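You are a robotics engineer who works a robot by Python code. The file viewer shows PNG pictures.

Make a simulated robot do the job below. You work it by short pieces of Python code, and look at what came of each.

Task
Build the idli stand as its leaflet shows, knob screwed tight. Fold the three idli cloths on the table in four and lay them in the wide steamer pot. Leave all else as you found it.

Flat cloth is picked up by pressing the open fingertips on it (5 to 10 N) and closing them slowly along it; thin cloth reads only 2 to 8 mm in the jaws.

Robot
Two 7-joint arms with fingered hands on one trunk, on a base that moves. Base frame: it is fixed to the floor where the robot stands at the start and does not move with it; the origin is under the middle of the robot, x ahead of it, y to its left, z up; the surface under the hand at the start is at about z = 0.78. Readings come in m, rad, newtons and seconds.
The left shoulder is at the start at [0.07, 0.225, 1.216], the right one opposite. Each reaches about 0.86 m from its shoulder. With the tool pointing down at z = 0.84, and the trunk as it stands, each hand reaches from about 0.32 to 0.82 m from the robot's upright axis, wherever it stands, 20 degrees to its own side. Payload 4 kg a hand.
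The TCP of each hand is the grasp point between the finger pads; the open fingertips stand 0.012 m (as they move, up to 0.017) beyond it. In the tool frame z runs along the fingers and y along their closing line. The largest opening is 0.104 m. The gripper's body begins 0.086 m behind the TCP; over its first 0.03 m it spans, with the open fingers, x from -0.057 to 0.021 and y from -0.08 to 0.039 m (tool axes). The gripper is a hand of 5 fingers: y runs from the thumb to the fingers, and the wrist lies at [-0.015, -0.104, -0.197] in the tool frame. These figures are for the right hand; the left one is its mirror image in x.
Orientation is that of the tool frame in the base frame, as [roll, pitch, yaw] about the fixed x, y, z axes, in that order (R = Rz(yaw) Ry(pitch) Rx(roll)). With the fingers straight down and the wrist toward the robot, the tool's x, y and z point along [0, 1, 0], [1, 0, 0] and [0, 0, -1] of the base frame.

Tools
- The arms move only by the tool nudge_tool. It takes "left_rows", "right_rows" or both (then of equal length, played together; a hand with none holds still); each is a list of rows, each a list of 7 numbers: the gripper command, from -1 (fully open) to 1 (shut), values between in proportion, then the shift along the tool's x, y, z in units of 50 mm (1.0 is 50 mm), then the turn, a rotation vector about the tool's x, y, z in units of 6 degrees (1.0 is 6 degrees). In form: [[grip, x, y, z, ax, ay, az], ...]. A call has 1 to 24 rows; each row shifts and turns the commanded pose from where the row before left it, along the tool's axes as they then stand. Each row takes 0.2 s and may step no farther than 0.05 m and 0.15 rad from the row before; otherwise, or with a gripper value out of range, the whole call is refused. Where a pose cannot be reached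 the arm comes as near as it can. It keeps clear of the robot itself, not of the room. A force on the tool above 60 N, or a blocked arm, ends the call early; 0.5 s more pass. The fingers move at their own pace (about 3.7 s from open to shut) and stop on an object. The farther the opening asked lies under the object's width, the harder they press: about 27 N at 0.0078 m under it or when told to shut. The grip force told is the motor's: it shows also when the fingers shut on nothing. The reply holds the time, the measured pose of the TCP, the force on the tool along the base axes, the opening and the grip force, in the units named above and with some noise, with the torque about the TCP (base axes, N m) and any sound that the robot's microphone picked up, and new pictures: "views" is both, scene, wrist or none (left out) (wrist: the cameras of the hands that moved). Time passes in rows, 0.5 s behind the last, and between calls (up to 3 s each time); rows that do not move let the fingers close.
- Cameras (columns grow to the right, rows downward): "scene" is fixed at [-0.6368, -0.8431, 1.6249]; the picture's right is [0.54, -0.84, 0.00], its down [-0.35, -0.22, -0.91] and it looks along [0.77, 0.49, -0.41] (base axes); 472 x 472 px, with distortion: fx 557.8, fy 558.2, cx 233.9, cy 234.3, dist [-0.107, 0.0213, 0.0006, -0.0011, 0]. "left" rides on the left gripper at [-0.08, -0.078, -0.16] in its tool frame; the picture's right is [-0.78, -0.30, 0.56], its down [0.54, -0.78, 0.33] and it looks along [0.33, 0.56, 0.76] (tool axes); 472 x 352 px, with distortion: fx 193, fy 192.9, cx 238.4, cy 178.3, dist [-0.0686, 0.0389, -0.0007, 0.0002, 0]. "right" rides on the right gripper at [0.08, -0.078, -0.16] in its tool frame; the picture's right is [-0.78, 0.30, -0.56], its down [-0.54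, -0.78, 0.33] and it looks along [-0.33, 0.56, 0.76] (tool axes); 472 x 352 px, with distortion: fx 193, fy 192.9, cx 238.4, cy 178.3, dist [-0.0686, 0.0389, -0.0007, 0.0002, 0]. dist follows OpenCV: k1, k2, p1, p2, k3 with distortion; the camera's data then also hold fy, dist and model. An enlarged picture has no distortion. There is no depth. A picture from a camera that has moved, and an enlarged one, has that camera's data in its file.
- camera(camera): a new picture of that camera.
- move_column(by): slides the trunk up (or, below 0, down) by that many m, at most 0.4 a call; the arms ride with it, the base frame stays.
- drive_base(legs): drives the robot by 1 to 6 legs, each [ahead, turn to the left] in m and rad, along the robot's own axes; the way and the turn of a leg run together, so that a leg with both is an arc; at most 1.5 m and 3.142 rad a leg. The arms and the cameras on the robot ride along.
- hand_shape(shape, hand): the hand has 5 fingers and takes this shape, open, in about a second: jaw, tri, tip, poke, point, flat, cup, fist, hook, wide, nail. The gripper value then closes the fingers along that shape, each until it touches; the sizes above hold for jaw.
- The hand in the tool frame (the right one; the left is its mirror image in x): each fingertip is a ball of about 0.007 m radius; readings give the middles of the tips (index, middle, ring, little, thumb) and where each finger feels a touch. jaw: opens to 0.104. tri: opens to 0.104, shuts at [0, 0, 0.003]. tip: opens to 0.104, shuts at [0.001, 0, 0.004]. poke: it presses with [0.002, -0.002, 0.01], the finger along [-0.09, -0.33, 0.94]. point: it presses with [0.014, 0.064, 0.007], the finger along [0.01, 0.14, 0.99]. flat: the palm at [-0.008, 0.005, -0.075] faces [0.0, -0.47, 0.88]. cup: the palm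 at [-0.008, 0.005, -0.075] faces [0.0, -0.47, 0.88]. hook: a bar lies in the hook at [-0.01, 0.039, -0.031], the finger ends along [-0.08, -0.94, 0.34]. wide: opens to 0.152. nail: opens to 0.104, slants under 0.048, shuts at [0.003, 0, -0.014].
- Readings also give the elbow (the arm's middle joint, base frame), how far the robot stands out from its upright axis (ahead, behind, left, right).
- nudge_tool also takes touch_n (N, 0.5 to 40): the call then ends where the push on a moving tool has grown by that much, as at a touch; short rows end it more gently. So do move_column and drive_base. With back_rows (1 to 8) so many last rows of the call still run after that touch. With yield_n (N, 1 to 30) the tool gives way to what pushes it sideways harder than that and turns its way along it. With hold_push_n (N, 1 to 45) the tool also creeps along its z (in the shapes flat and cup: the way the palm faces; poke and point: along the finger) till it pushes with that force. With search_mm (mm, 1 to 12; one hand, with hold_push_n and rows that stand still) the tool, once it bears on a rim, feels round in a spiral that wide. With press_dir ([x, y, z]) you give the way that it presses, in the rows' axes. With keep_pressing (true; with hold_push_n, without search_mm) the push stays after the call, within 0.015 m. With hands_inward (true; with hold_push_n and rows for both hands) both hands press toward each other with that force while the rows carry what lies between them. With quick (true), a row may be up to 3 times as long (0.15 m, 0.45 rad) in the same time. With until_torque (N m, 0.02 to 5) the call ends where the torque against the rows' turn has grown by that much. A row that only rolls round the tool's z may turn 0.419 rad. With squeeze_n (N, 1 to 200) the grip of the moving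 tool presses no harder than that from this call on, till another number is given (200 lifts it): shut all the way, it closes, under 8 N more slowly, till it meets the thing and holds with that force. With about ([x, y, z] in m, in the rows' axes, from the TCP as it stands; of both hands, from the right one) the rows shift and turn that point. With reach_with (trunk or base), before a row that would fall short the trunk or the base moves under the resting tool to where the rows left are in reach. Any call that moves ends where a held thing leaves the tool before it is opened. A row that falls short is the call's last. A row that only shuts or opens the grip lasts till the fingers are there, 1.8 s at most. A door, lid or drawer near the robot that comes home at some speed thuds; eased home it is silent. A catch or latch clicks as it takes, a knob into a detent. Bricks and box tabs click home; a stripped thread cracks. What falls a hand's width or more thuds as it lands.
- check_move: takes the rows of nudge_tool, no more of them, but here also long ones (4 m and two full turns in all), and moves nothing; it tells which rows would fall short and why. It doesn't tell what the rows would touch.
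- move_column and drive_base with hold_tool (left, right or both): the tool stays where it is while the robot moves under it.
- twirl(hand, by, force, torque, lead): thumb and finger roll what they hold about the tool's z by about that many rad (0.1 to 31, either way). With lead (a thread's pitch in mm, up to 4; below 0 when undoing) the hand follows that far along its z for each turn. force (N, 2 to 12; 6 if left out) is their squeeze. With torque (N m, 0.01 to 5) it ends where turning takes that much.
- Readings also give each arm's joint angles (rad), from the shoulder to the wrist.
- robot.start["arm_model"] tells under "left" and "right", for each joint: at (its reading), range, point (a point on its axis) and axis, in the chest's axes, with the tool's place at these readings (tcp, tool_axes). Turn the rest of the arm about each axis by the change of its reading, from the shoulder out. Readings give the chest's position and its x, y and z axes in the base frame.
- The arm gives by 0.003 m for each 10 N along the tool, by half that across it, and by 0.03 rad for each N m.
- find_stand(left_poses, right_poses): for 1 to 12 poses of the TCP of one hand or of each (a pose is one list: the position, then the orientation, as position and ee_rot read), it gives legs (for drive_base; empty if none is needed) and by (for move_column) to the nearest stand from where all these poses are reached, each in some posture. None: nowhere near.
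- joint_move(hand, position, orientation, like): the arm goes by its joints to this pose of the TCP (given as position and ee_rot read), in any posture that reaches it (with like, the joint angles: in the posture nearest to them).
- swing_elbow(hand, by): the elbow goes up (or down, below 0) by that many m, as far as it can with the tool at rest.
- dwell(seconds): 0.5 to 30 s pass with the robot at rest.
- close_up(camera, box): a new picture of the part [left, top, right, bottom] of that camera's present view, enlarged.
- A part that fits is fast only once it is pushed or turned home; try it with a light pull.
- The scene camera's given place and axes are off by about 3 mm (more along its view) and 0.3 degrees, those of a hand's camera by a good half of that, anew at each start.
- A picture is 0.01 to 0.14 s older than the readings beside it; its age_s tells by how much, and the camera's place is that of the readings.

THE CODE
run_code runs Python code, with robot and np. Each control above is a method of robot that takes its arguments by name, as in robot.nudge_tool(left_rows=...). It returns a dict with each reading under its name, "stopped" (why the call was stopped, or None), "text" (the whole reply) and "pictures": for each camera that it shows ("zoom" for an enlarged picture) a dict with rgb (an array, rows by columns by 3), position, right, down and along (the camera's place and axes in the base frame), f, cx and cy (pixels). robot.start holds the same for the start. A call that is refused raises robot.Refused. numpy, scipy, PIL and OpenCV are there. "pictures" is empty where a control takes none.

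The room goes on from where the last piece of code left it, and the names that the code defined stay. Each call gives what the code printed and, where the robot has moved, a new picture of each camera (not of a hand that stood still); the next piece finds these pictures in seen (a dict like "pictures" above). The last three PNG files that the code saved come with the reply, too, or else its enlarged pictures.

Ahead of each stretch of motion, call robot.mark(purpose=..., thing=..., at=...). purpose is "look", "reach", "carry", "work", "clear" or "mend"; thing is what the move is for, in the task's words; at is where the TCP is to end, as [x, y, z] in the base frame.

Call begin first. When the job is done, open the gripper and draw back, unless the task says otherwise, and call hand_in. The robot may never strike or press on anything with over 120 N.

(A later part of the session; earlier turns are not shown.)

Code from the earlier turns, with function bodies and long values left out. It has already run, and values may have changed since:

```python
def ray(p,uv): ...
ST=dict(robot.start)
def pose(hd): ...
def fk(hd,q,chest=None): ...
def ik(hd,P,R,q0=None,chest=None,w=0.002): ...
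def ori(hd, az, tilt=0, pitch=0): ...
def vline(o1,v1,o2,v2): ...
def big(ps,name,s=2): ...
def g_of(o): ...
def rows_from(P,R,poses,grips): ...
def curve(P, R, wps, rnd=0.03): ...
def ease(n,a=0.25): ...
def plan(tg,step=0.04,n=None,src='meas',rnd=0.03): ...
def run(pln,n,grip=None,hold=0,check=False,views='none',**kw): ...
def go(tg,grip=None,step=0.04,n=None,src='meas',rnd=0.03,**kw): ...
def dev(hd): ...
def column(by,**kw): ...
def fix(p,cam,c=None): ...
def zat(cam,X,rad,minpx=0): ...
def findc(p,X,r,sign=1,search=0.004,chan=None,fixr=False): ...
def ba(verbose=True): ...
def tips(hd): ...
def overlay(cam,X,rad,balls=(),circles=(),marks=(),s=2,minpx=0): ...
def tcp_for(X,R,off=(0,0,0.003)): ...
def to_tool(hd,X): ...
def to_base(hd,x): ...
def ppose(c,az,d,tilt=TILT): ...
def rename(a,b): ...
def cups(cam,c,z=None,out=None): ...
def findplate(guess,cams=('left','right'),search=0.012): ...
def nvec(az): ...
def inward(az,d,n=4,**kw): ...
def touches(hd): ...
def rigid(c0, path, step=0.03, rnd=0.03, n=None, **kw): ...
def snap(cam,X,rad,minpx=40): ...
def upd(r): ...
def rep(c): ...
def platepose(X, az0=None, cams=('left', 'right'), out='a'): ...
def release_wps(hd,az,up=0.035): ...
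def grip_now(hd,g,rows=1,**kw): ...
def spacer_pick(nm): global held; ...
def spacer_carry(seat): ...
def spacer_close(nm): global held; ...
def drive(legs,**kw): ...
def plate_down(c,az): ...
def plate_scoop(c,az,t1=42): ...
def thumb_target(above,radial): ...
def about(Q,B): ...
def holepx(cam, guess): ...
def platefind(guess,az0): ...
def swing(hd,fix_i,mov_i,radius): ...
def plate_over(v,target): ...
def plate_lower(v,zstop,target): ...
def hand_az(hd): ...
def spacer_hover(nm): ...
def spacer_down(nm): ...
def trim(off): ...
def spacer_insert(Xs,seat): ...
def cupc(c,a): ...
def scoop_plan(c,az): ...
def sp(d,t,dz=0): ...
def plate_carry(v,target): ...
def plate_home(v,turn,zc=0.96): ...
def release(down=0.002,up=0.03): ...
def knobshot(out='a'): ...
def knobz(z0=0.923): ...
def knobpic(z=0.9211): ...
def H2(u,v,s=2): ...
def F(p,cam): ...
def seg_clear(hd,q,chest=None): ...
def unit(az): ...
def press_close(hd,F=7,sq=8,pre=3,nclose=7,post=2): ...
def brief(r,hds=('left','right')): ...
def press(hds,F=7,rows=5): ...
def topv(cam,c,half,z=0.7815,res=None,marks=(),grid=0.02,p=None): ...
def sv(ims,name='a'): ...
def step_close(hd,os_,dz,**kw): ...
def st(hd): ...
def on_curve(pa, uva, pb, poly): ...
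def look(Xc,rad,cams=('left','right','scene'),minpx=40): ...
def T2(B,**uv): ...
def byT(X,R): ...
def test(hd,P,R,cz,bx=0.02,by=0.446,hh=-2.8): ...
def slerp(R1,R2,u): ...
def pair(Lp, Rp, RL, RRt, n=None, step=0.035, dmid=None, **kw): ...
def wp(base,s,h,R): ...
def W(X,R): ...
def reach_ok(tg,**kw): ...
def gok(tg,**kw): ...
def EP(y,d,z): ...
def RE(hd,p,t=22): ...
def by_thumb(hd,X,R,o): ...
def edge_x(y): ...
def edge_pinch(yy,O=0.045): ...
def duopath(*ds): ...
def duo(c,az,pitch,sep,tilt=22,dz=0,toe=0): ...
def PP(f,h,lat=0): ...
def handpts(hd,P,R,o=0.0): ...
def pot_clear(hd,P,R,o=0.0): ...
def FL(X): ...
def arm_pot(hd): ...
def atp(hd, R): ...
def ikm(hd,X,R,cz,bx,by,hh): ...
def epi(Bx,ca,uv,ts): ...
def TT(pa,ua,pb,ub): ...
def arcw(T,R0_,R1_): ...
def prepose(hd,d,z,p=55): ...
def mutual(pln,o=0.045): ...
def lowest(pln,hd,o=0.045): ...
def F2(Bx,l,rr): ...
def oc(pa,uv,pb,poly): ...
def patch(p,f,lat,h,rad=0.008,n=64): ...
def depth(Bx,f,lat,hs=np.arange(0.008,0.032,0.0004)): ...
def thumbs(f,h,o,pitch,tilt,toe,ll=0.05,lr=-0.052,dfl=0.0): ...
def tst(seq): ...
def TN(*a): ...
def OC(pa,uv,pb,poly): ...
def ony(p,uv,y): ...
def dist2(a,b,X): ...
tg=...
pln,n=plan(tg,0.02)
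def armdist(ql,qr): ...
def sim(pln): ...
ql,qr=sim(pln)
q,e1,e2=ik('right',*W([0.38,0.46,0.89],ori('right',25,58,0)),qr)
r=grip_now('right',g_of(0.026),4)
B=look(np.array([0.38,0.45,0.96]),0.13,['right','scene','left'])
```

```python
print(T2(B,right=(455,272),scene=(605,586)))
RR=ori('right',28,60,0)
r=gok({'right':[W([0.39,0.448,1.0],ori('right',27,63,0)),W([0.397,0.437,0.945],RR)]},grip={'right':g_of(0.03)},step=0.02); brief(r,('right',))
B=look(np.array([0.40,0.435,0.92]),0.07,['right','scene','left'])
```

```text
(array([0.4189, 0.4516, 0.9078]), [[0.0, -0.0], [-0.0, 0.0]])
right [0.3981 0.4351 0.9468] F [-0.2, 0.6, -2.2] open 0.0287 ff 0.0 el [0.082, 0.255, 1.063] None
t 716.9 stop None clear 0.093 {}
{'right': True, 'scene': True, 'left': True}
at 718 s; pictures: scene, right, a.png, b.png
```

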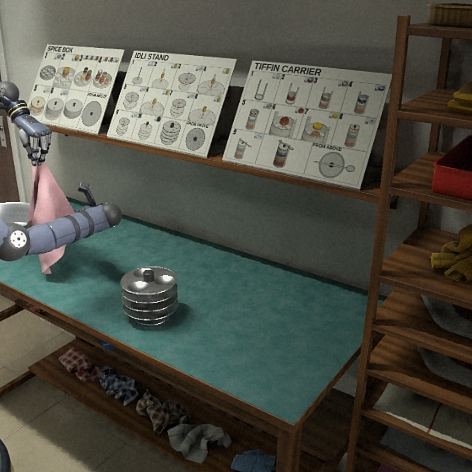

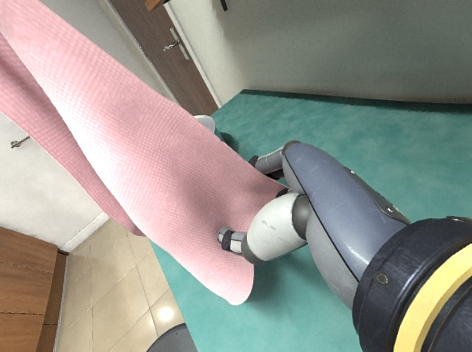

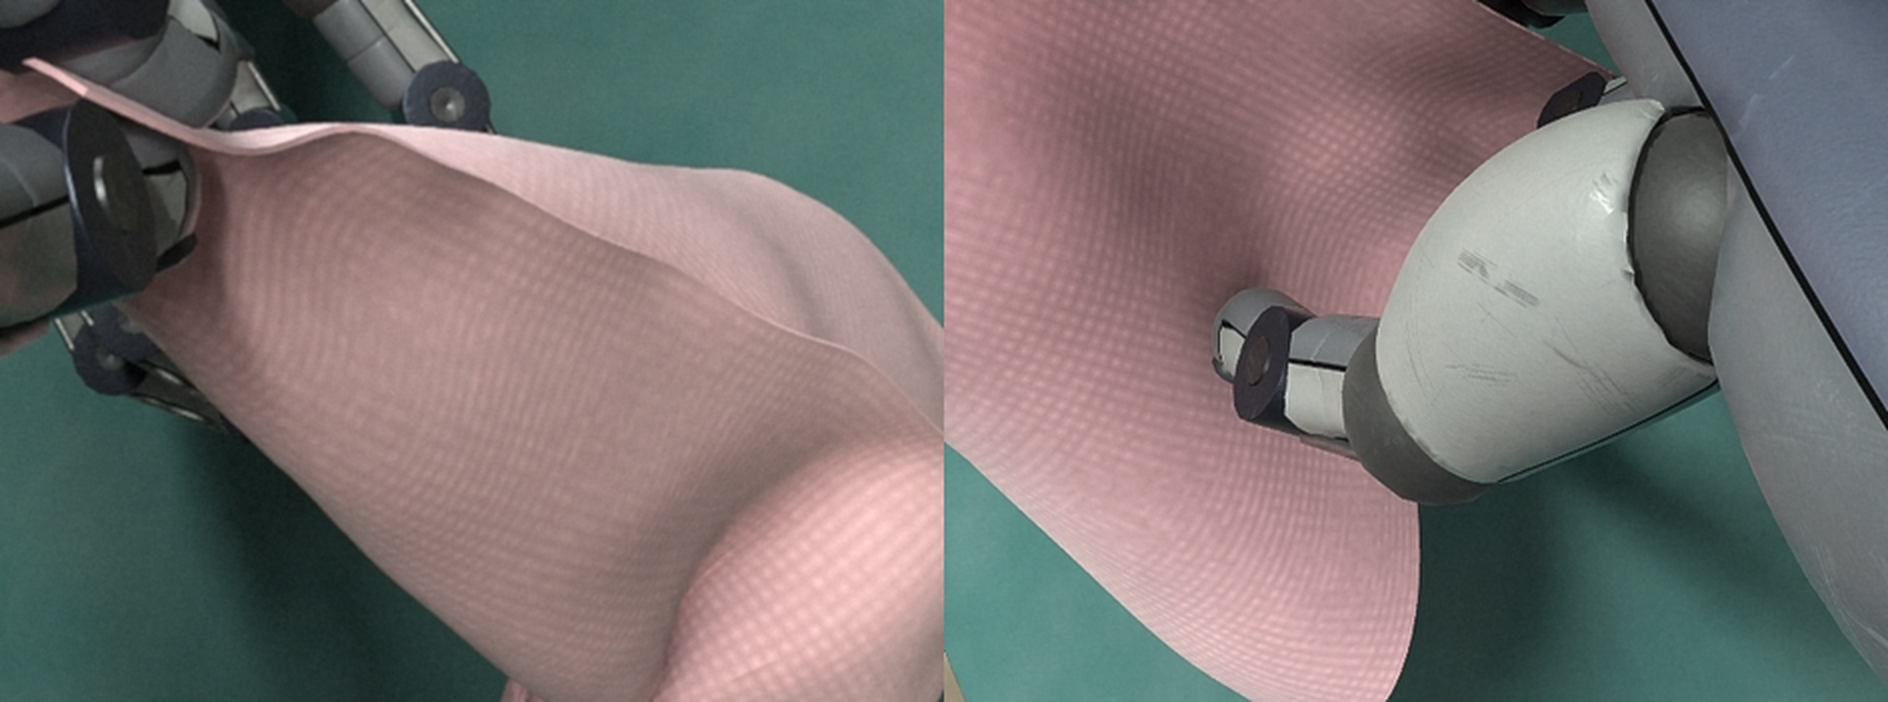

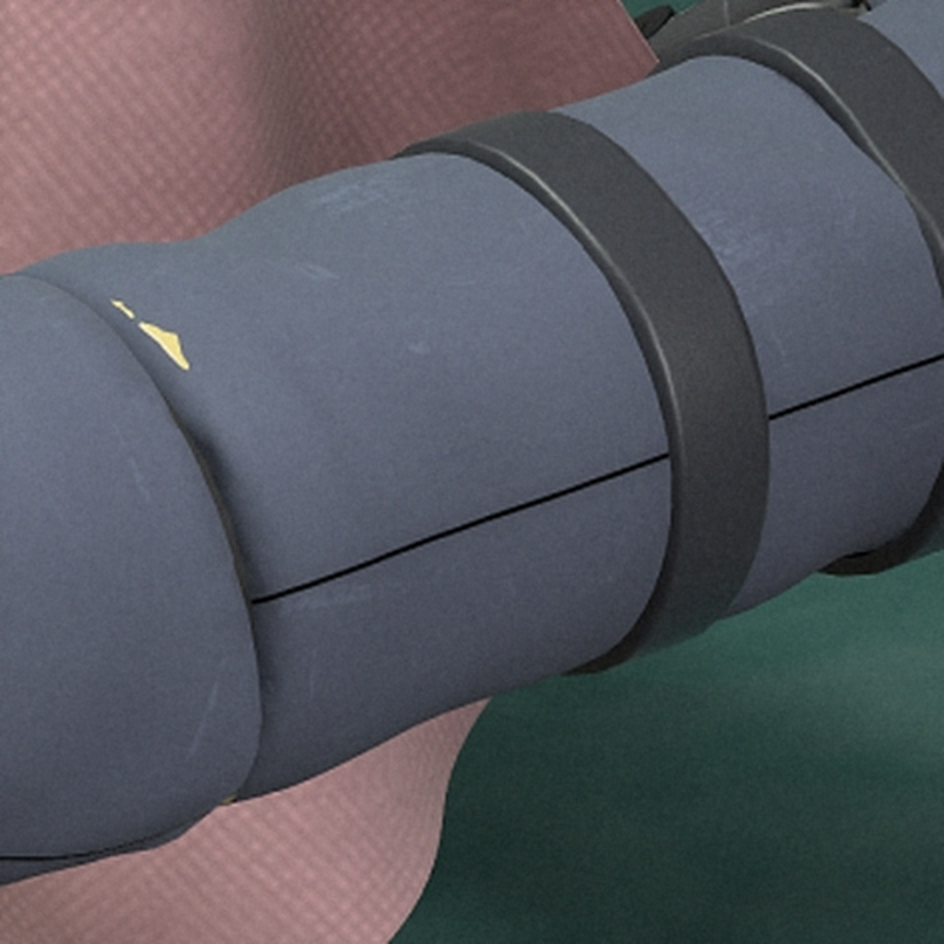

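```python
B=look(np.array([0.40,0.44,1.0]),0.11,['right','scene'])
```

```text
{'right': True, 'scene': True}
at 718 s; pictures: a.png, b.png
```

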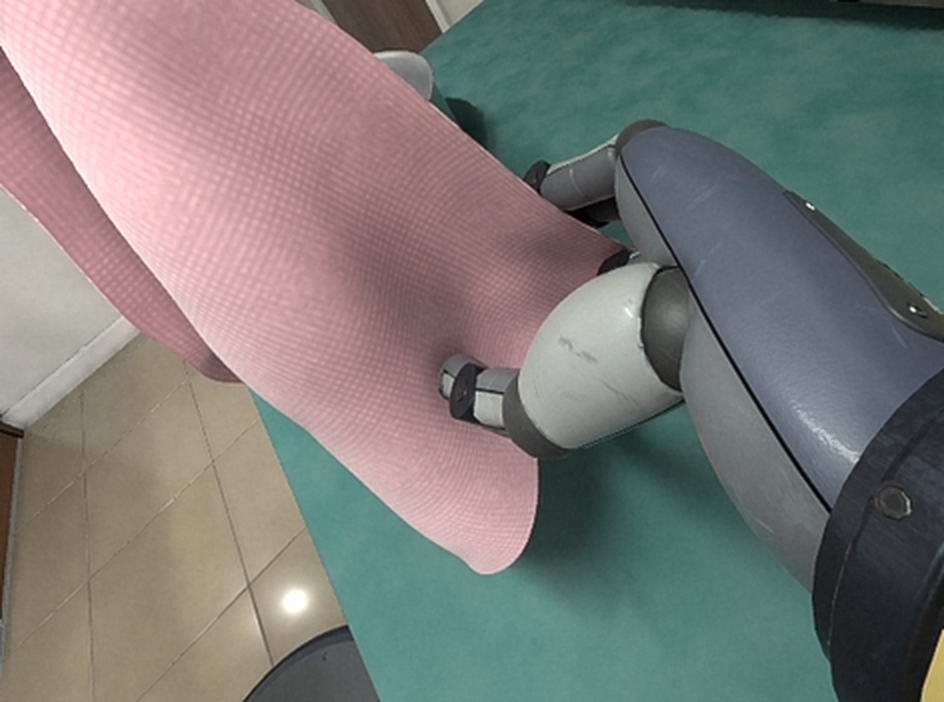

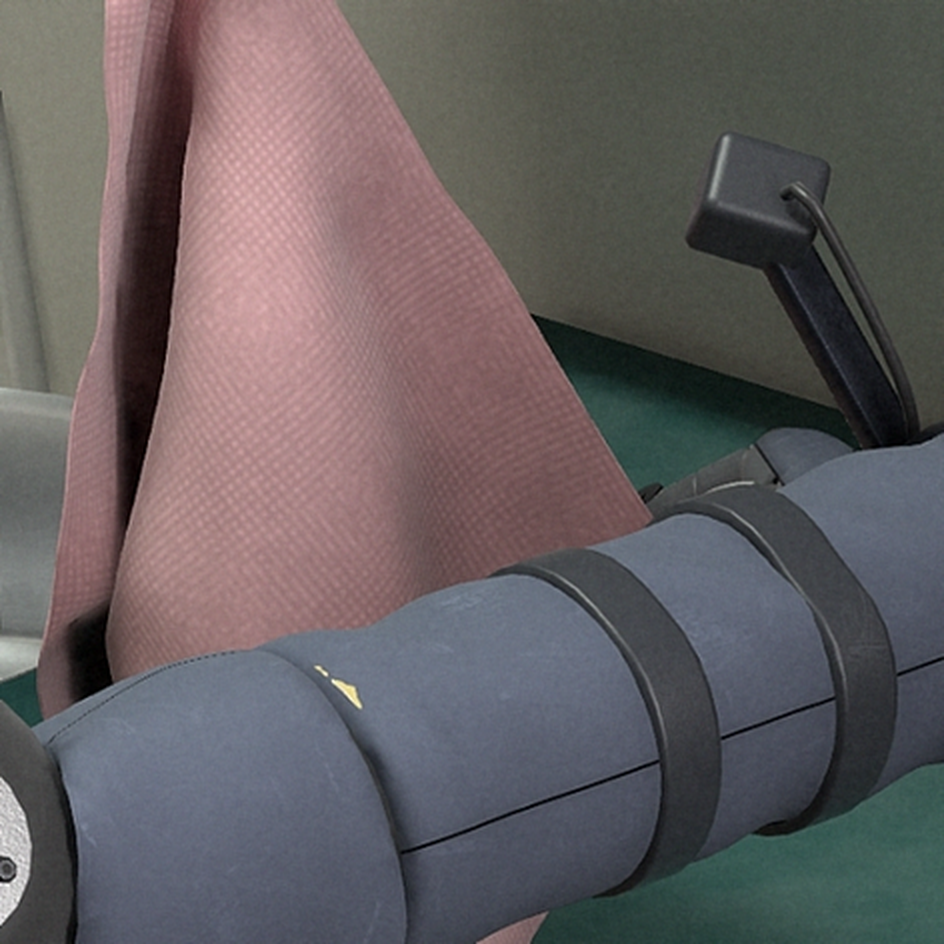

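```python
P,R=pose('right'); Pl=pose('left')[0]
eS=[(337,0),(380,80),(430,165),(490,250),(540,335),(590,420),(650,518),(680,565)]
for uv in [(300,3),(370,52),(430,103),(490,152),(540,193),(580,222),(622,246)]:
    X,e=OC(B['right'],uv,B['scene'],eS); print(uv,X,e,'tool',(R.T@(X-P)).round(3),'L %.3f'%np.linalg.norm(X-Pl))
print(ST['right_fingertips'])
z=zat('right',P+R@np.array([-0.02,0.015,-0.045]),0.025,40); big([z],'a',2)
```

```text
(300, 3) [0.4129 0.4505 1.062 ] 0.6 tool [ 0.103  0.021 -0.051] L 0.109
(370, 52) [0.4198 0.4467 1.0435] 0.4 tool [ 0.084  0.025 -0.048] L 0.129
(430, 103) [0.424  0.4395 1.0245] 0.5 tool [ 0.063  0.025 -0.046] L 0.149
(490, 152) [0.4298 0.4328 1.0024] 0.7 tool [ 0.04   0.027 -0.042] L 0.173
(540, 193) [0.4345 0.4249 0.9825] 0.1 tool [ 0.018  0.028 -0.04 ] L 0.194
(580, 222) [0.4389 0.4172 0.9672] 3.0 tool [ 0.     0.028 -0.04 ] L 0.212
(622, 246) [0.4337 0.3934 0.9747] 27.4 tool [-0.002  0.012 -0.06 ] L 0.212
[[0.0082, 0.0218, 0.0042], [-0.0094, 0.0218, 0.0039], [-0.0252, -0.0067, -0.0548], [-0.0363, -0.0086, -0.0617], [0.0005, -0.0221, 0.0039]]
at 718 s; pictures: a.png
```

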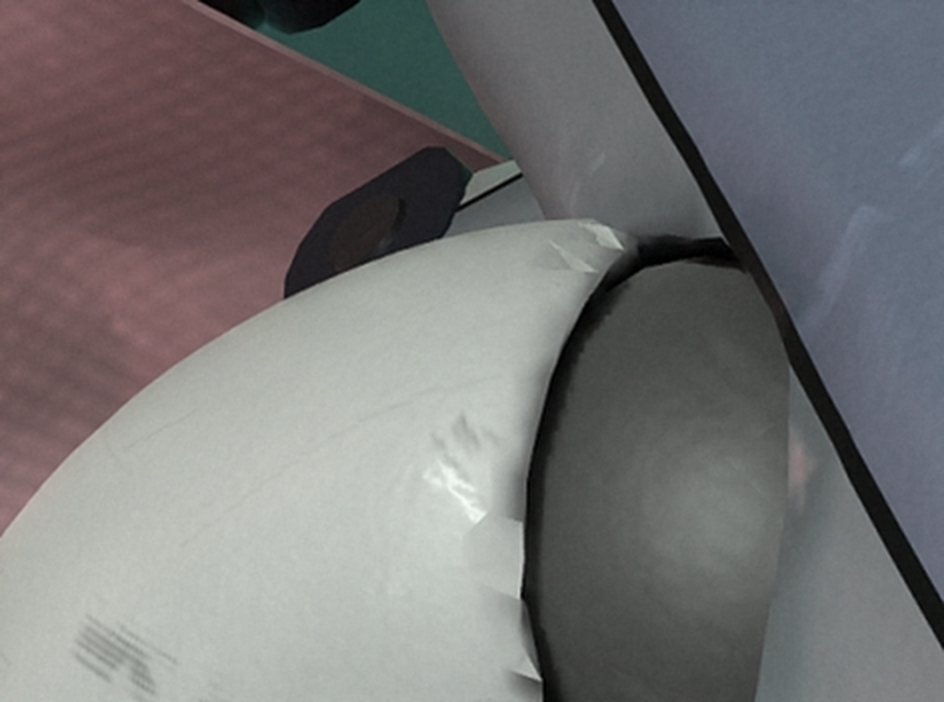

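```python
X=P+R@np.array([-0.043,0.018,-0.021]); print(X,np.linalg.norm(X-Pl))
RR=ori('right',42,55,0)
q,e1,e2=ik('right',*W(X,RR)); print(q.round(2),e1,seg_clear('right',q))
r=gok({'right':[W(P+R@np.array([-0.012,0.012,-0.014]),ori('right',34,58,0)),W(X,RR)]},step=0.012); brief(r,('right',))
B=look(X,0.07,['right','scene'])
```

```text
[0.4327 0.4088 0.9199] 0.254604652125722
[ 1.04  0.27 -0.31  0.13  1.48 -1.55 -0.86] 0.007774654825283388 0.1025216117550728
right hand would fall short: row 8, 9 (row 8: the arm is stretched; short by 0.006 m and 0.017 rad; the last pose is in reach with the trunk moved by -0.05 m; with reach_with the robot looks for a place from which the rows are in reach)
right fingertips at the last pose, as now bent (base frame): [[0.446, 0.428, 0.926], [0.452, 0.421, 0.912], [0.469, 0.359, 0.933], [0.476, 0.348, 0.928], [0.416, 0.394, 0.921]]
Traceback (most recent call last):
  File "code243", line 4, in <module>
    r=gok({'right':[W(P+R@np.array([-0.012,0.012,-0.014]),ori('right',34,58,0)),W(X,RR)]},step=0.012); brief(r,('right',))
  File "code145", line 10, in gok
    if not reach_ok(tg,**kw): raise RuntimeError('out of reach')
                              ^^^^^^^^^^^^^^^^^^^^^^^^^^^^^^^^^^
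RuntimeError: out of reach
at 718 s; pictures: scene
```

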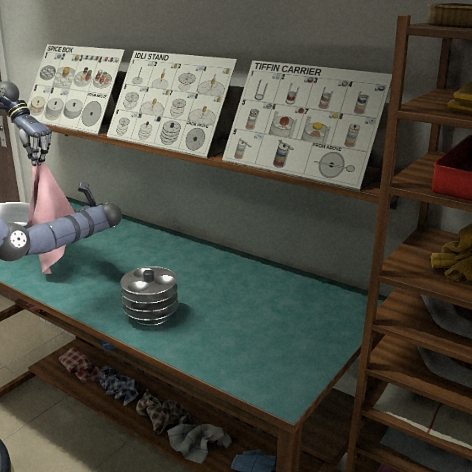

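```python
dL=np.array([-0.04,0.025,0.027]); RR=ori('right',38,52,0); Rl=pose('left')[1]
r=gok({'right':[W(X+dL,RR)],'left':[(Pl+dL,Rl)]},step=0.01); brief(r)
B=look(X+dL,0.07,['right','scene'])
```

```text
left [0.3217 0.5075 1.1803] F [-0.8, -0.5, -2.5] open 0.0 ff 9.6 el [0.226, 0.909, 1.292] None
right [0.3948 0.4324 0.9493] F [0.6, -0.6, -1.1] open 0.0287 ff 0.1 el [0.104, 0.253, 1.081] None
t 720.3 stop None clear 0.124 {}
{'right': True, 'scene': True}
at 722 s; pictures: scene, right, left, a.png, b.png
```

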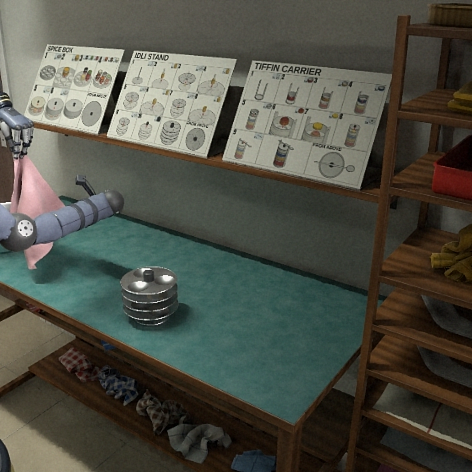

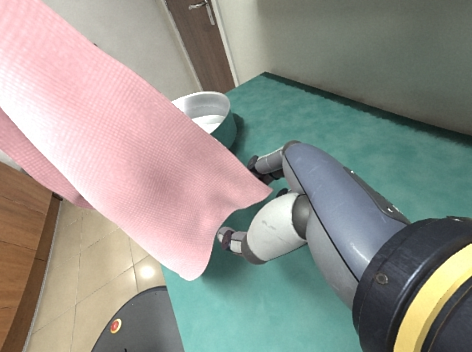

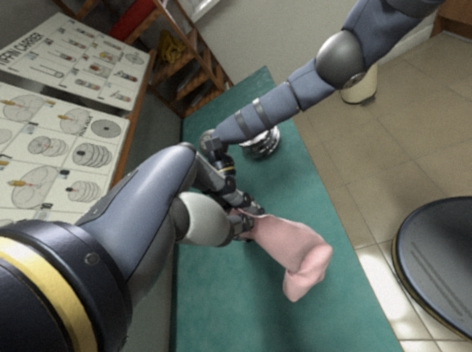

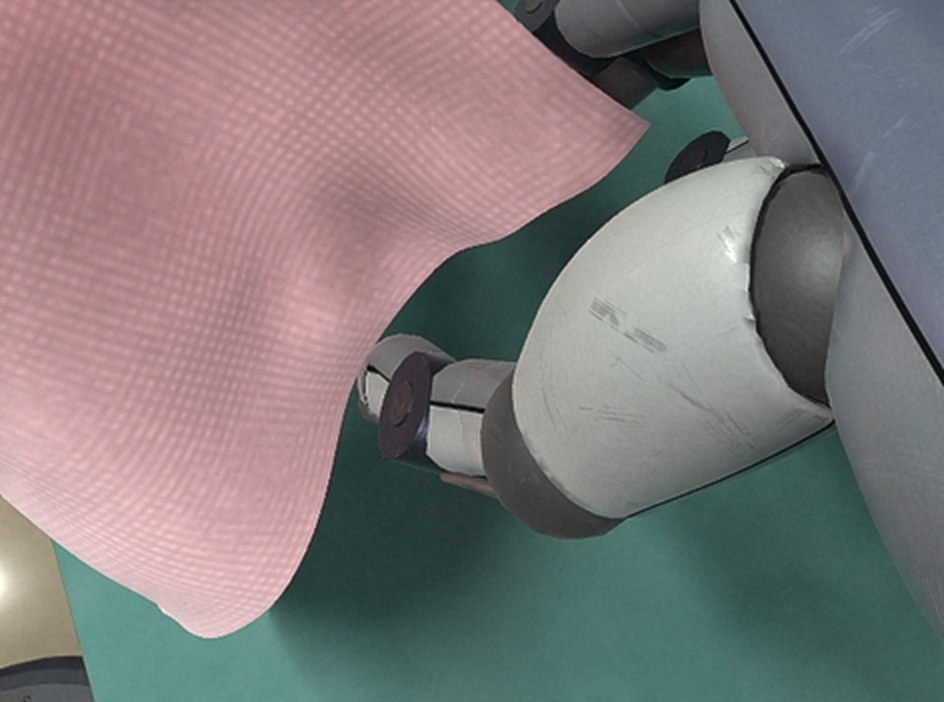

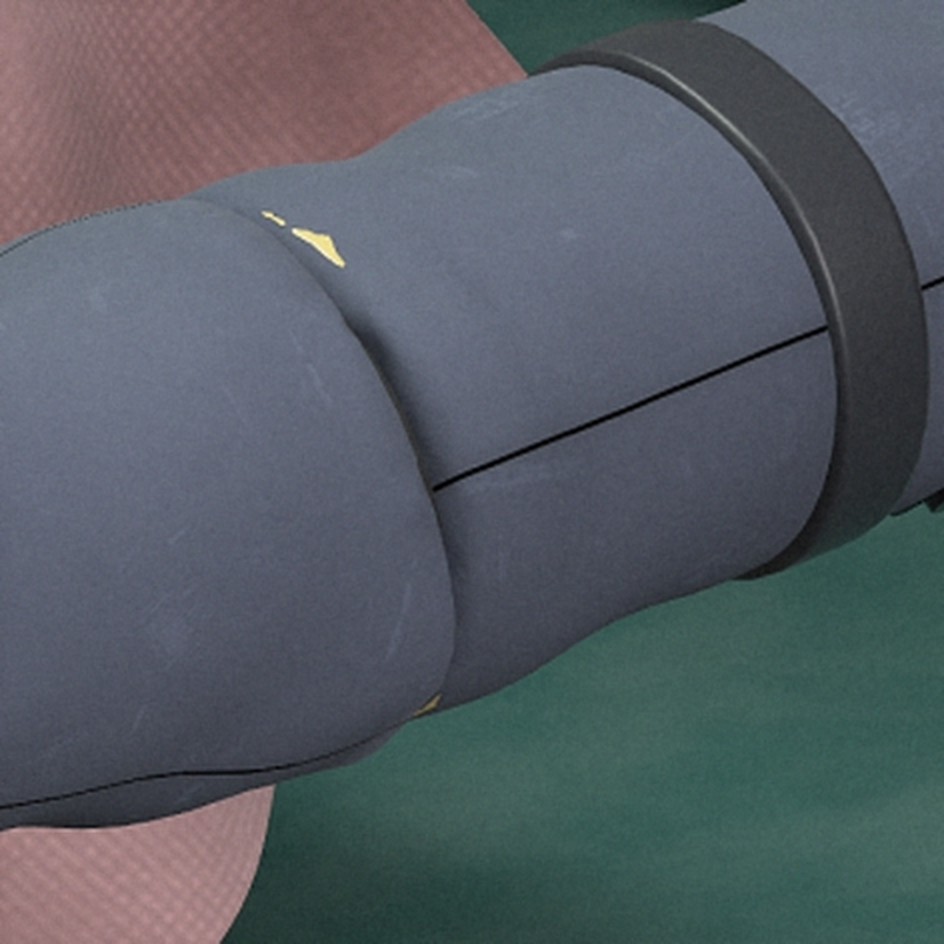

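```python
P,R=pose('right'); Pl=pose('left')[0]
def inray(p,uv,ts):
    o,d=ray(p,H2(*uv)); d=d[0]
    for t in ts:
        X=o+t*d; print('  ',round(t,3),'tool',(R.T@(X-P)).round(4),'L %.3f'%np.linalg.norm(X-Pl))
print('corner'); inray(B['right'],(650,124),np.arange(0.16,0.205,0.01))
print('top edge'); inray(B['right'],(500,3),np.arange(0.16,0.205,0.01))
print('bottom edge'); inray(B['right'],(490,243),np.arange(0.17,0.215,0.01))
print('bottom edge 2'); inray(B['right'],(385,335),np.arange(0.17,0.215,0.01))
B1=look(np.array([0.375,0.45,1.02]),0.09,['right','scene'])
```

```text
corner
   0.16 tool [ 0.0014  0.0131 -0.0507] L 0.246
   0.17 tool [-0.0034  0.0188 -0.044 ] L 0.252
   0.18 tool [-0.0083  0.0244 -0.0374] L 0.258
   0.19 tool [-0.0132  0.0301 -0.0308] L 0.264
   0.2 tool [-0.0181  0.0357 -0.0241] L 0.271
top edge
   0.16 tool [ 0.029   0.0222 -0.0424] L 0.220
   0.17 tool [ 0.0259  0.0284 -0.0353] L 0.225
   0.18 tool [ 0.0227  0.0346 -0.0281] L 0.230
   0.19 tool [ 0.0196  0.0409 -0.0209] L 0.236
   0.2 tool [ 0.0164  0.0471 -0.0138] L 0.242
bottom edge
   0.17 tool [ 0.0063 -0.0041 -0.0222] L 0.243
   0.18 tool [ 0.002   0.0002 -0.0143] L 0.249
   0.19 tool [-0.0023  0.0045 -0.0063] L 0.255
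   0.2 tool [-0.0066  0.0088  0.0016] L 0.261
   0.21 tool [-0.0109  0.0131  0.0095] L 0.268
bottom edge 2
   0.17 tool [ 0.0131 -0.0224 -0.0105] L 0.238
   0.18 tool [ 0.0092 -0.0191 -0.0019] L 0.244
   0.19 tool [ 0.0053 -0.0159  0.0067] L 0.250
   0.2 tool [ 0.0014 -0.0126  0.0154] L 0.256
   0.21 tool [-0.0025 -0.0094  0.024 ] L 0.263
{'right': True, 'scene': True}
at 722 s; pictures: a.png, b.png
```

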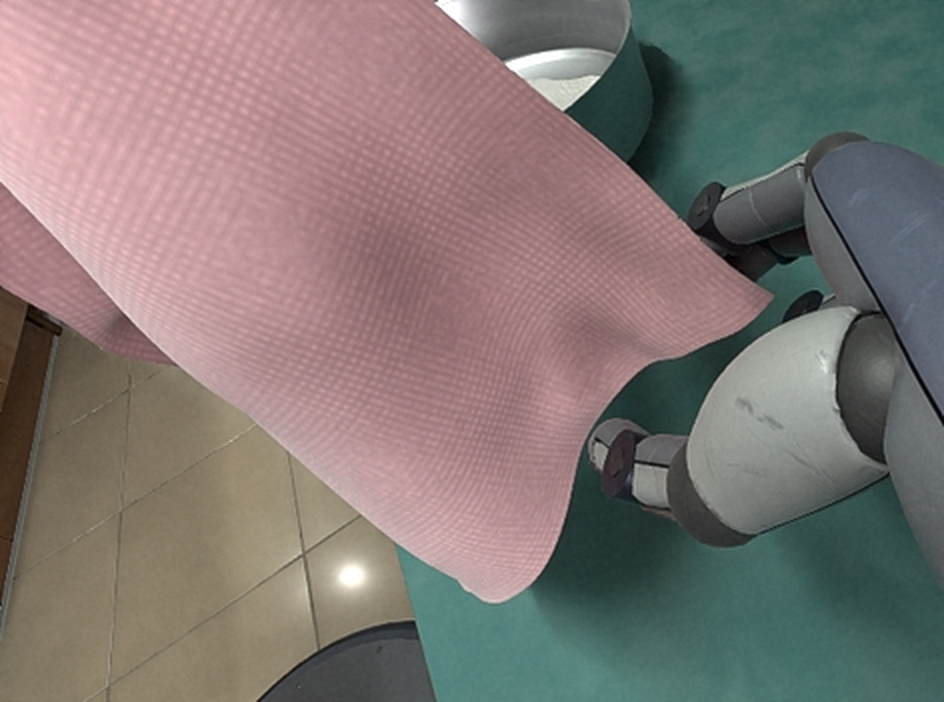

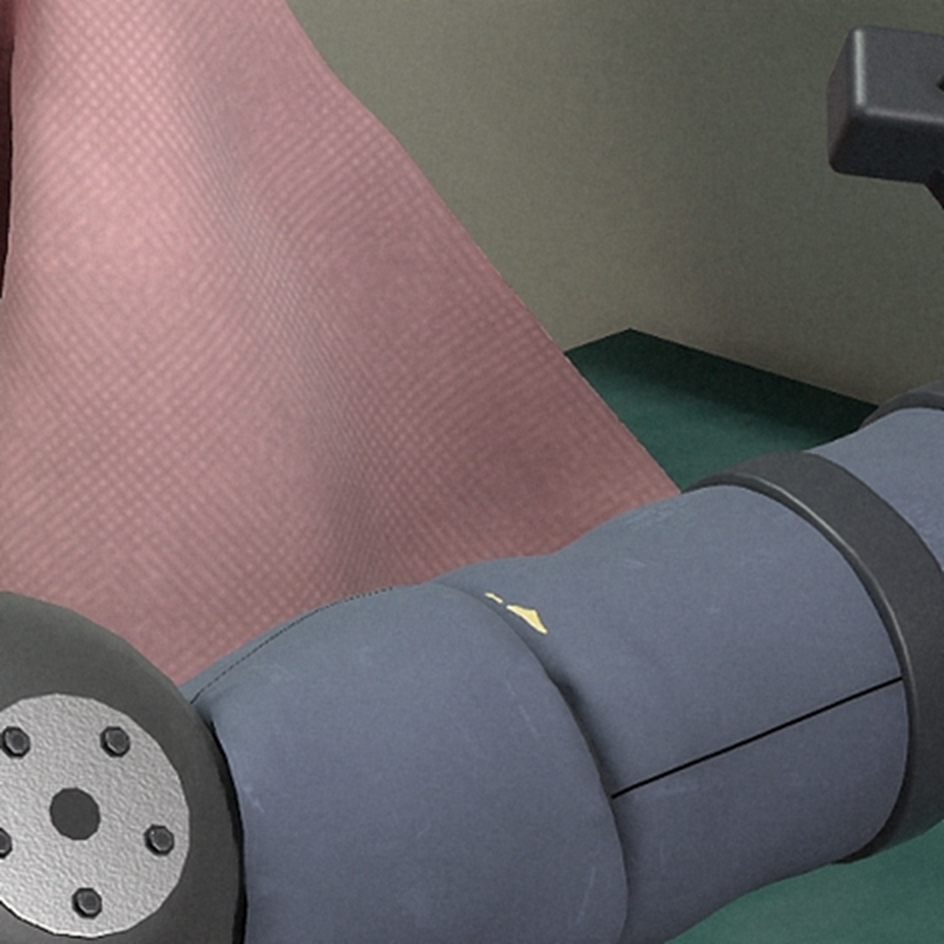

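```python
eS=[(285,0),(330,68),(395,140),(470,237),(560,350),(625,428),(682,492),(720,535)]
for uv in [(437,2),(505,62),(570,120),(630,170),(680,218),(720,256)]:
    X,e=OC(B1['right'],uv,B1['scene'],eS); print(uv,X,e,'tool',(R.T@(X-P)).round(4),'L %.3f'%np.linalg.norm(X-Pl))
```

```text
(437, 2) [0.3999 0.4713 1.0555] 1.1 tool [ 0.1005  0.0278 -0.0441] L 0.152
(505, 62) [0.4057 0.4643 1.0395] 0.3 tool [ 0.0823  0.0281 -0.0413] L 0.170
(570, 120) [0.4117 0.4558 1.0228] 0.5 tool [ 0.0628  0.0276 -0.0392] L 0.189
(630, 170) [0.4182 0.4474 1.0065] 0.1 tool [ 0.0434  0.0276 -0.0374] L 0.208
(680, 218) [0.4224 0.4367 0.9927] 1.3 tool [ 0.0257  0.0243 -0.0376] L 0.224
(720, 256) [0.4213 0.4176 0.9941] 31.9 tool [ 0.0179  0.0117 -0.0497] L 0.230
at 722 s; pictures: none, as the robot has not moved
```

```python
X1=P+R@np.array([0.018,0.016,0.025]); X2=P+R@np.array([0.028,0.018,0.05])
r=gok({'right':[W(X1,R),W(X2,R)]},grip={'right':g_of(0.042)},step=0.012,rnd=0.015); brief(r,('right',))
B=look(X2,0.07,['right','scene','left'])
```

```text
right [0.375  0.4865 0.9417] F [-1.0, 1.6, -0.8] open 0.0399 ff 0.0 el [0.084, 0.269, 1.058] None
t 723.4 stop None clear 0.149 {}
{'right': True, 'scene': True, 'left': True}
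at 724 s; pictures: scene, right, a.png, b.png
```

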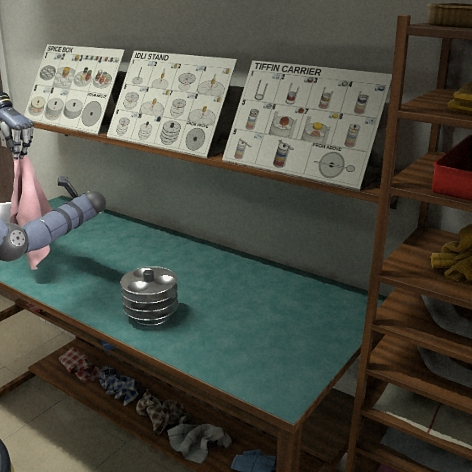

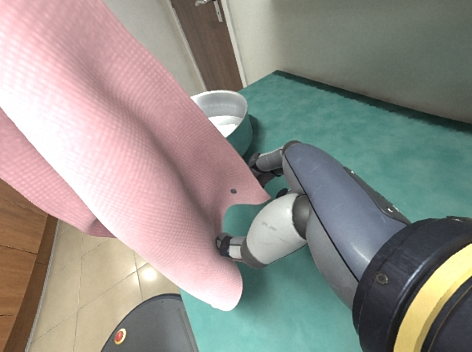

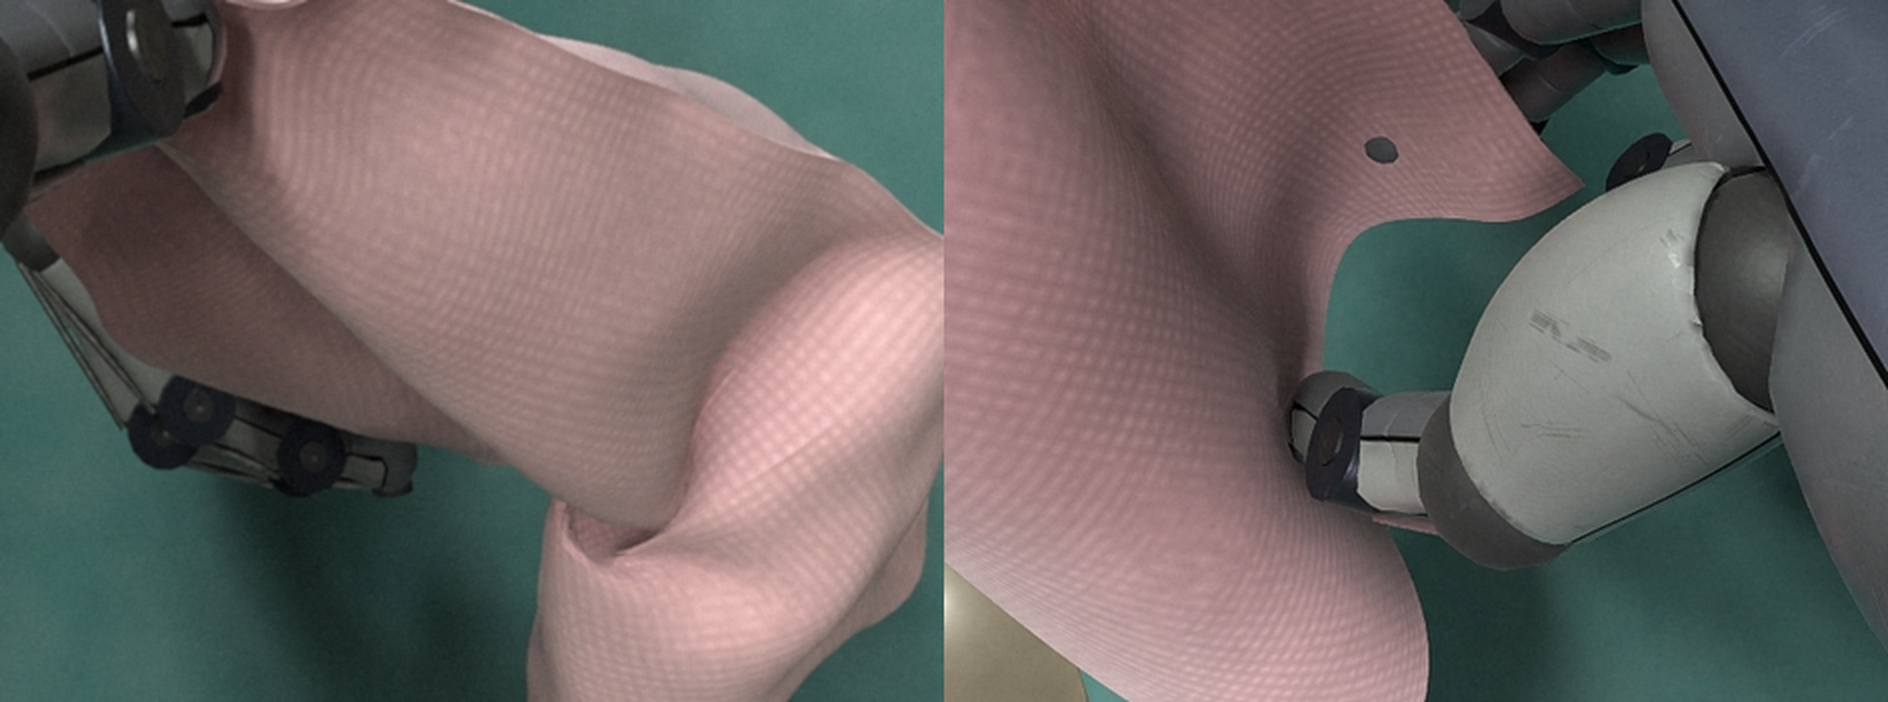

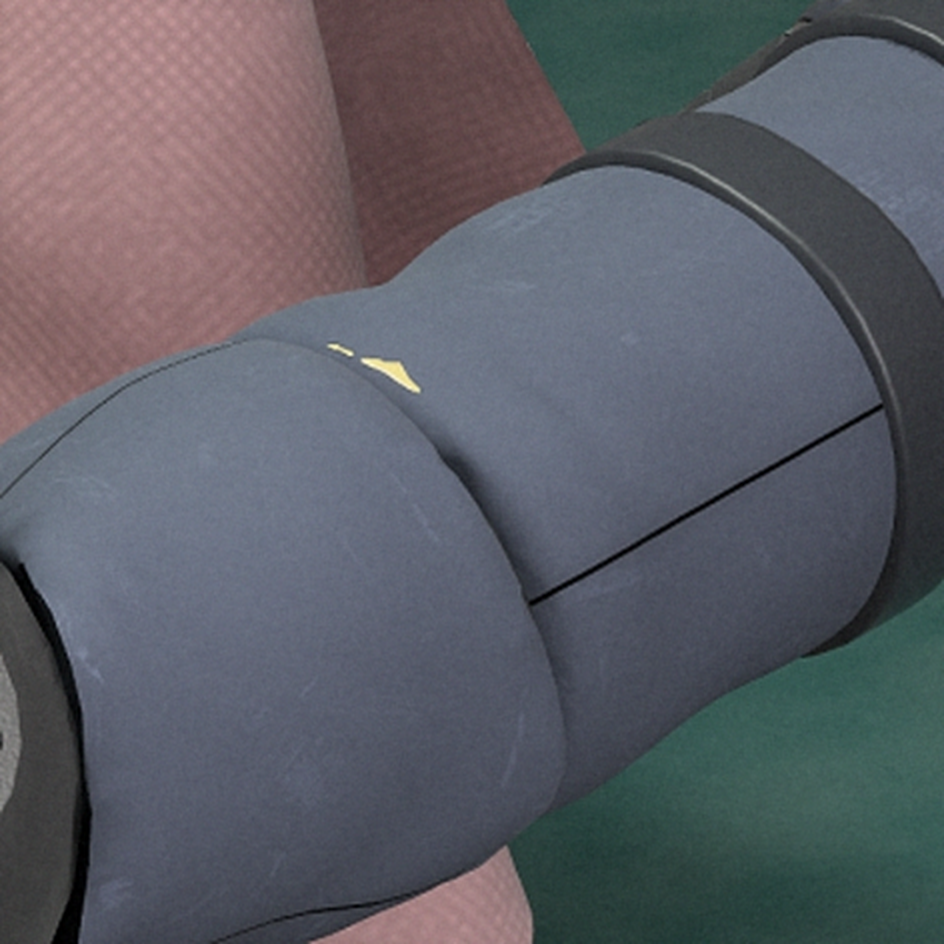

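```python
P,R=pose('right')
robot.mark(purpose='mend',thing='pink idli cloth (free its flap from the fingertip)',at=[float(v) for v in P+R@np.array([0,0.02,-0.022])])
r=gok({'right':[(P+R@np.array([0,0.02,-0.022]),R)]},grip={'right':g_of(0.07)},n=6); brief(r,('right',))
B=look(pose('right')[0],0.08,['right','scene','left'])
```

```text
right [0.4023 0.485  0.9558] F [-1.0, -0.2, -3.2] open 0.0706 ff 0.1 el [0.111, 0.277, 1.075] None
t 725.4 stop None clear 0.158 {}
{'right': True, 'scene': True, 'left': True}
at 728 s; pictures: scene, right, a.png, b.png
```

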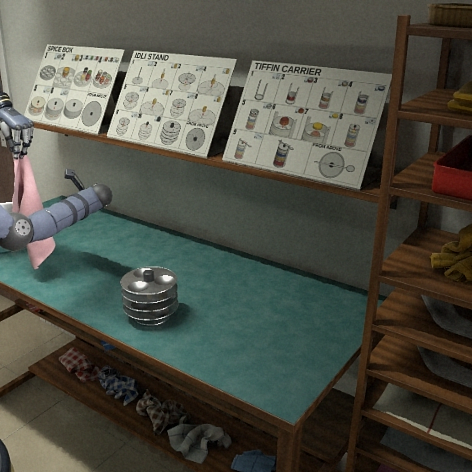

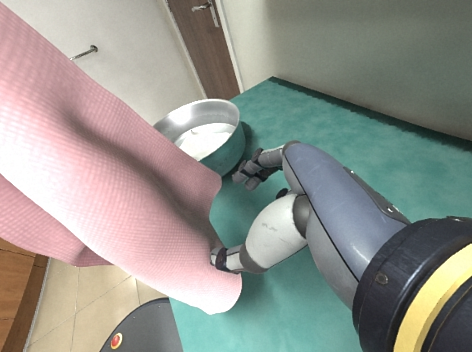

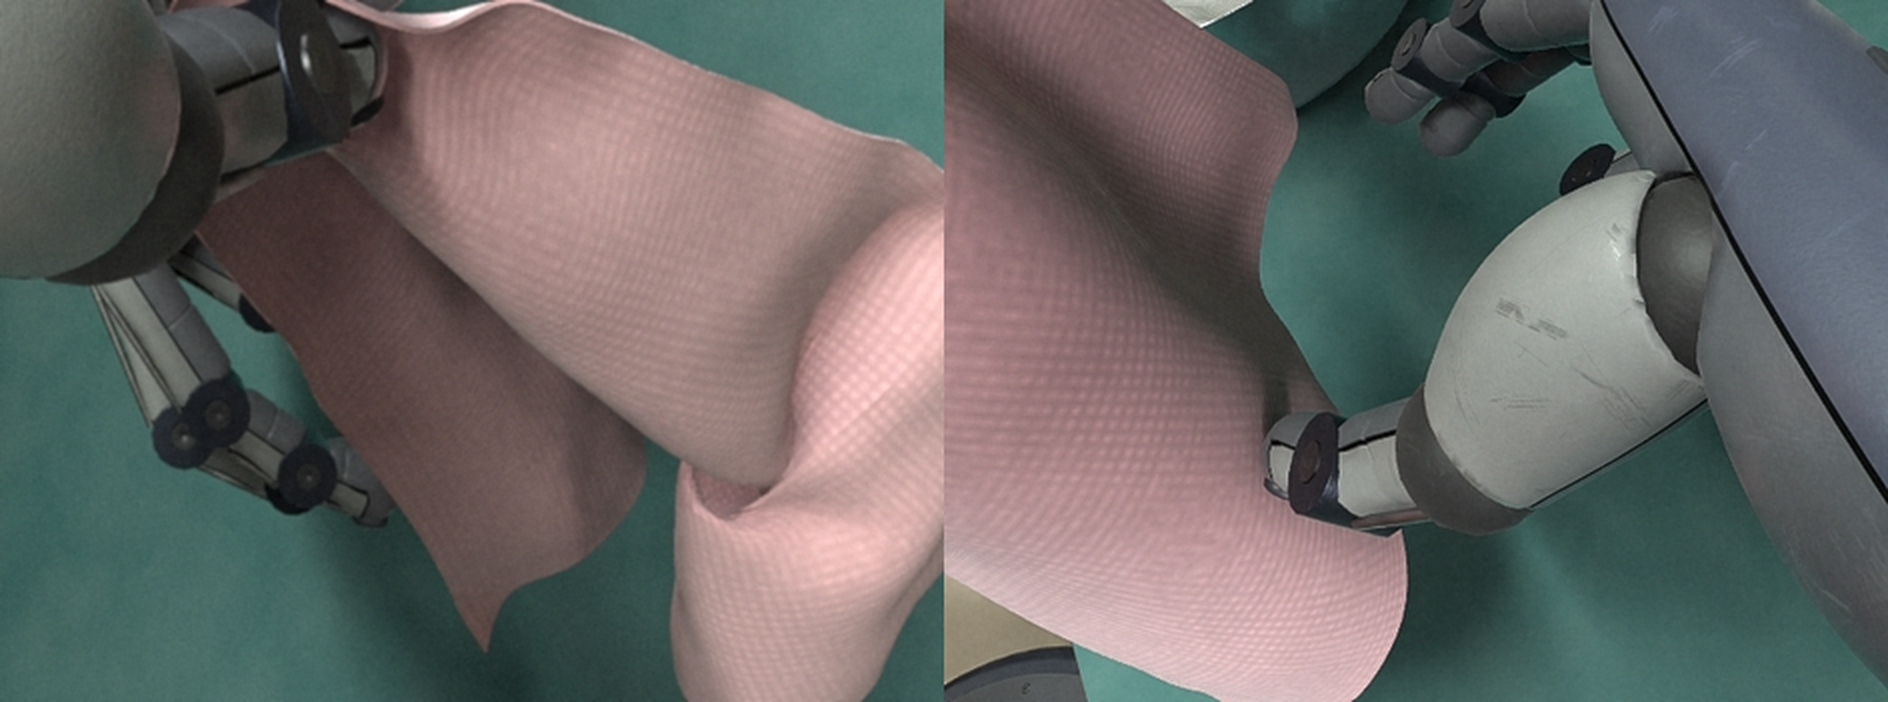

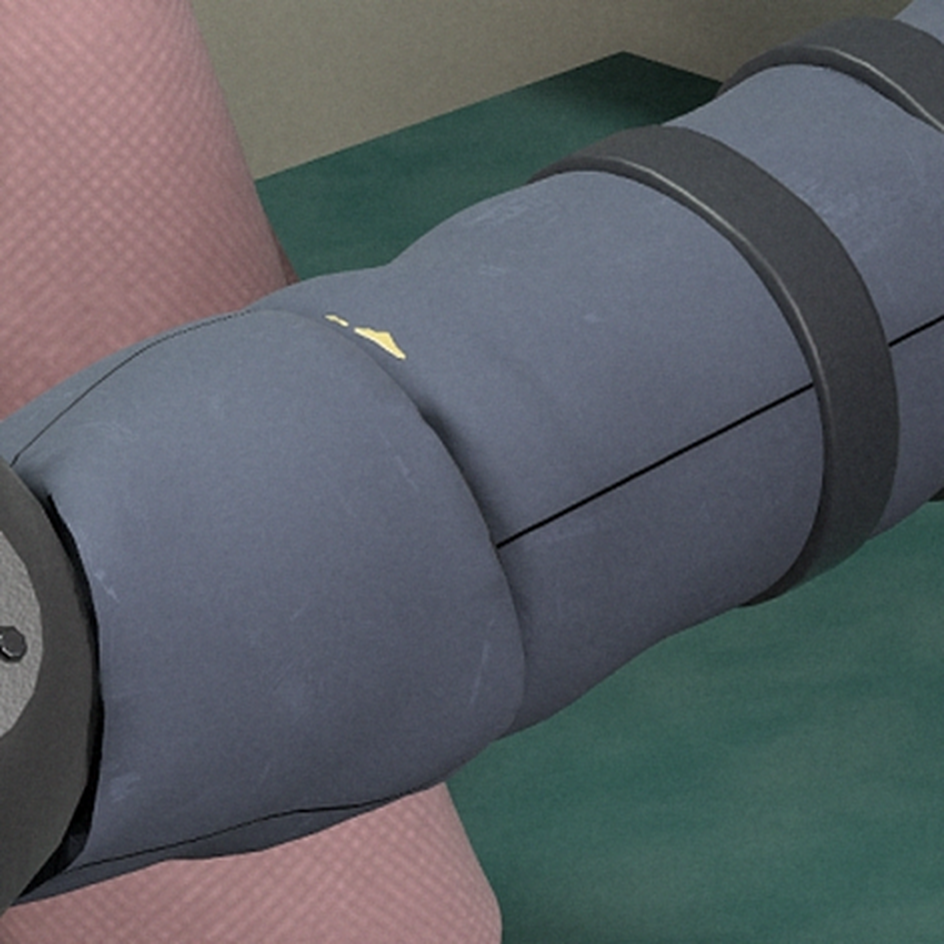

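```python
P,R=pose('right'); Pl=pose('left')[0]
for uv in [(335,80),(353,130)]: print(T2(B,left=(486,652),right=uv))
eL=[(200,235),(250,300),(295,355),(330,420),(390,500),(440,570),(486,652)]
for uv in [(222,2),(280,40),(325,72),(345,95)]:
    X,e=OC(B['right'],uv,B['left'],eL); print('top edge',uv,X,e,'rel',(X-Pl).round(3),'tool',(R.T@(X-P)).round(3))
bL=[(486,652),(497,615),(515,590),(570,568),(610,530),(642,485),(643,440)]
for uv in [(353,125),(340,165),(320,210),(316,270),(340,330),(385,400)]:
    X,e=OC(B['right'],uv,B['left'],bL); print('side edge',uv,X,e,'rel',(X-Pl).round(3),'tool',(R.T@(X-P)).round(3))
print(tips('right')-Pl)
B1=look(np.array([0.32,0.50,0.97]),0.2,['left','scene'])
```

```text
(array([0.4126, 0.5553, 0.9521]), [[1.9, -1.0], [0.9, -1.4]])
(array([0.4139, 0.5527, 0.9373]), [[10.9, -6.4], [4.9, -8.8]])
top edge (222, 2) [0.3974 0.5561 0.9929] 0.1 rel [ 0.075  0.049 -0.187] tool [0.066 0.04  0.023]
top edge (280, 40) [0.4047 0.5574 0.9724] 0.6 rel [ 0.083  0.05  -0.208] tool [0.047 0.046 0.033]
top edge (325, 72) [0.4105 0.5557 0.9558] 3.1 rel [ 0.089  0.048 -0.224] tool [0.031 0.05  0.04 ]
top edge (345, 95) [0.412  0.5543 0.9456] 9.0 rel [ 0.09   0.047 -0.234] tool [0.022 0.05  0.044]
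side edge (353, 125) [0.4086 0.5454 0.9429] 0.2 rel [ 0.087  0.038 -0.237] tool [0.017 0.042 0.042]
side edge (340, 165) [0.3995 0.5425 0.9357] 0.2 rel [ 0.078  0.035 -0.244] tool [0.013 0.033 0.049]
side edge (320, 210) [0.3878 0.5376 0.9308] 0.4 rel [ 0.066  0.03  -0.249] tool [0.012 0.021 0.055]
side edge (316, 270) [0.3775 0.5284 0.9219] 0.0 rel [ 0.056  0.021 -0.258] tool [0.004 0.007 0.06 ]
side edge (340, 330) [0.3734 0.5155 0.9105] 6.7 rel [ 0.051  0.008 -0.269] tool [-0.01  -0.004  0.061]
side edge (385, 400) [0.3713 0.5062 0.881 ] 27.6 rel [ 0.049 -0.001 -0.299] tool [-0.037 -0.011  0.074]
[[ 0.1082  0.0099 -0.2205]
 [ 0.1161  0.0021 -0.2336]
 [ 0.1112 -0.0725 -0.2101]
 [ 0.1173 -0.0834 -0.2146]
 [ 0.0453 -0.0475 -0.2259]]
{'left': True, 'scene': True}
at 728 s; pictures: a.png, b.png
```

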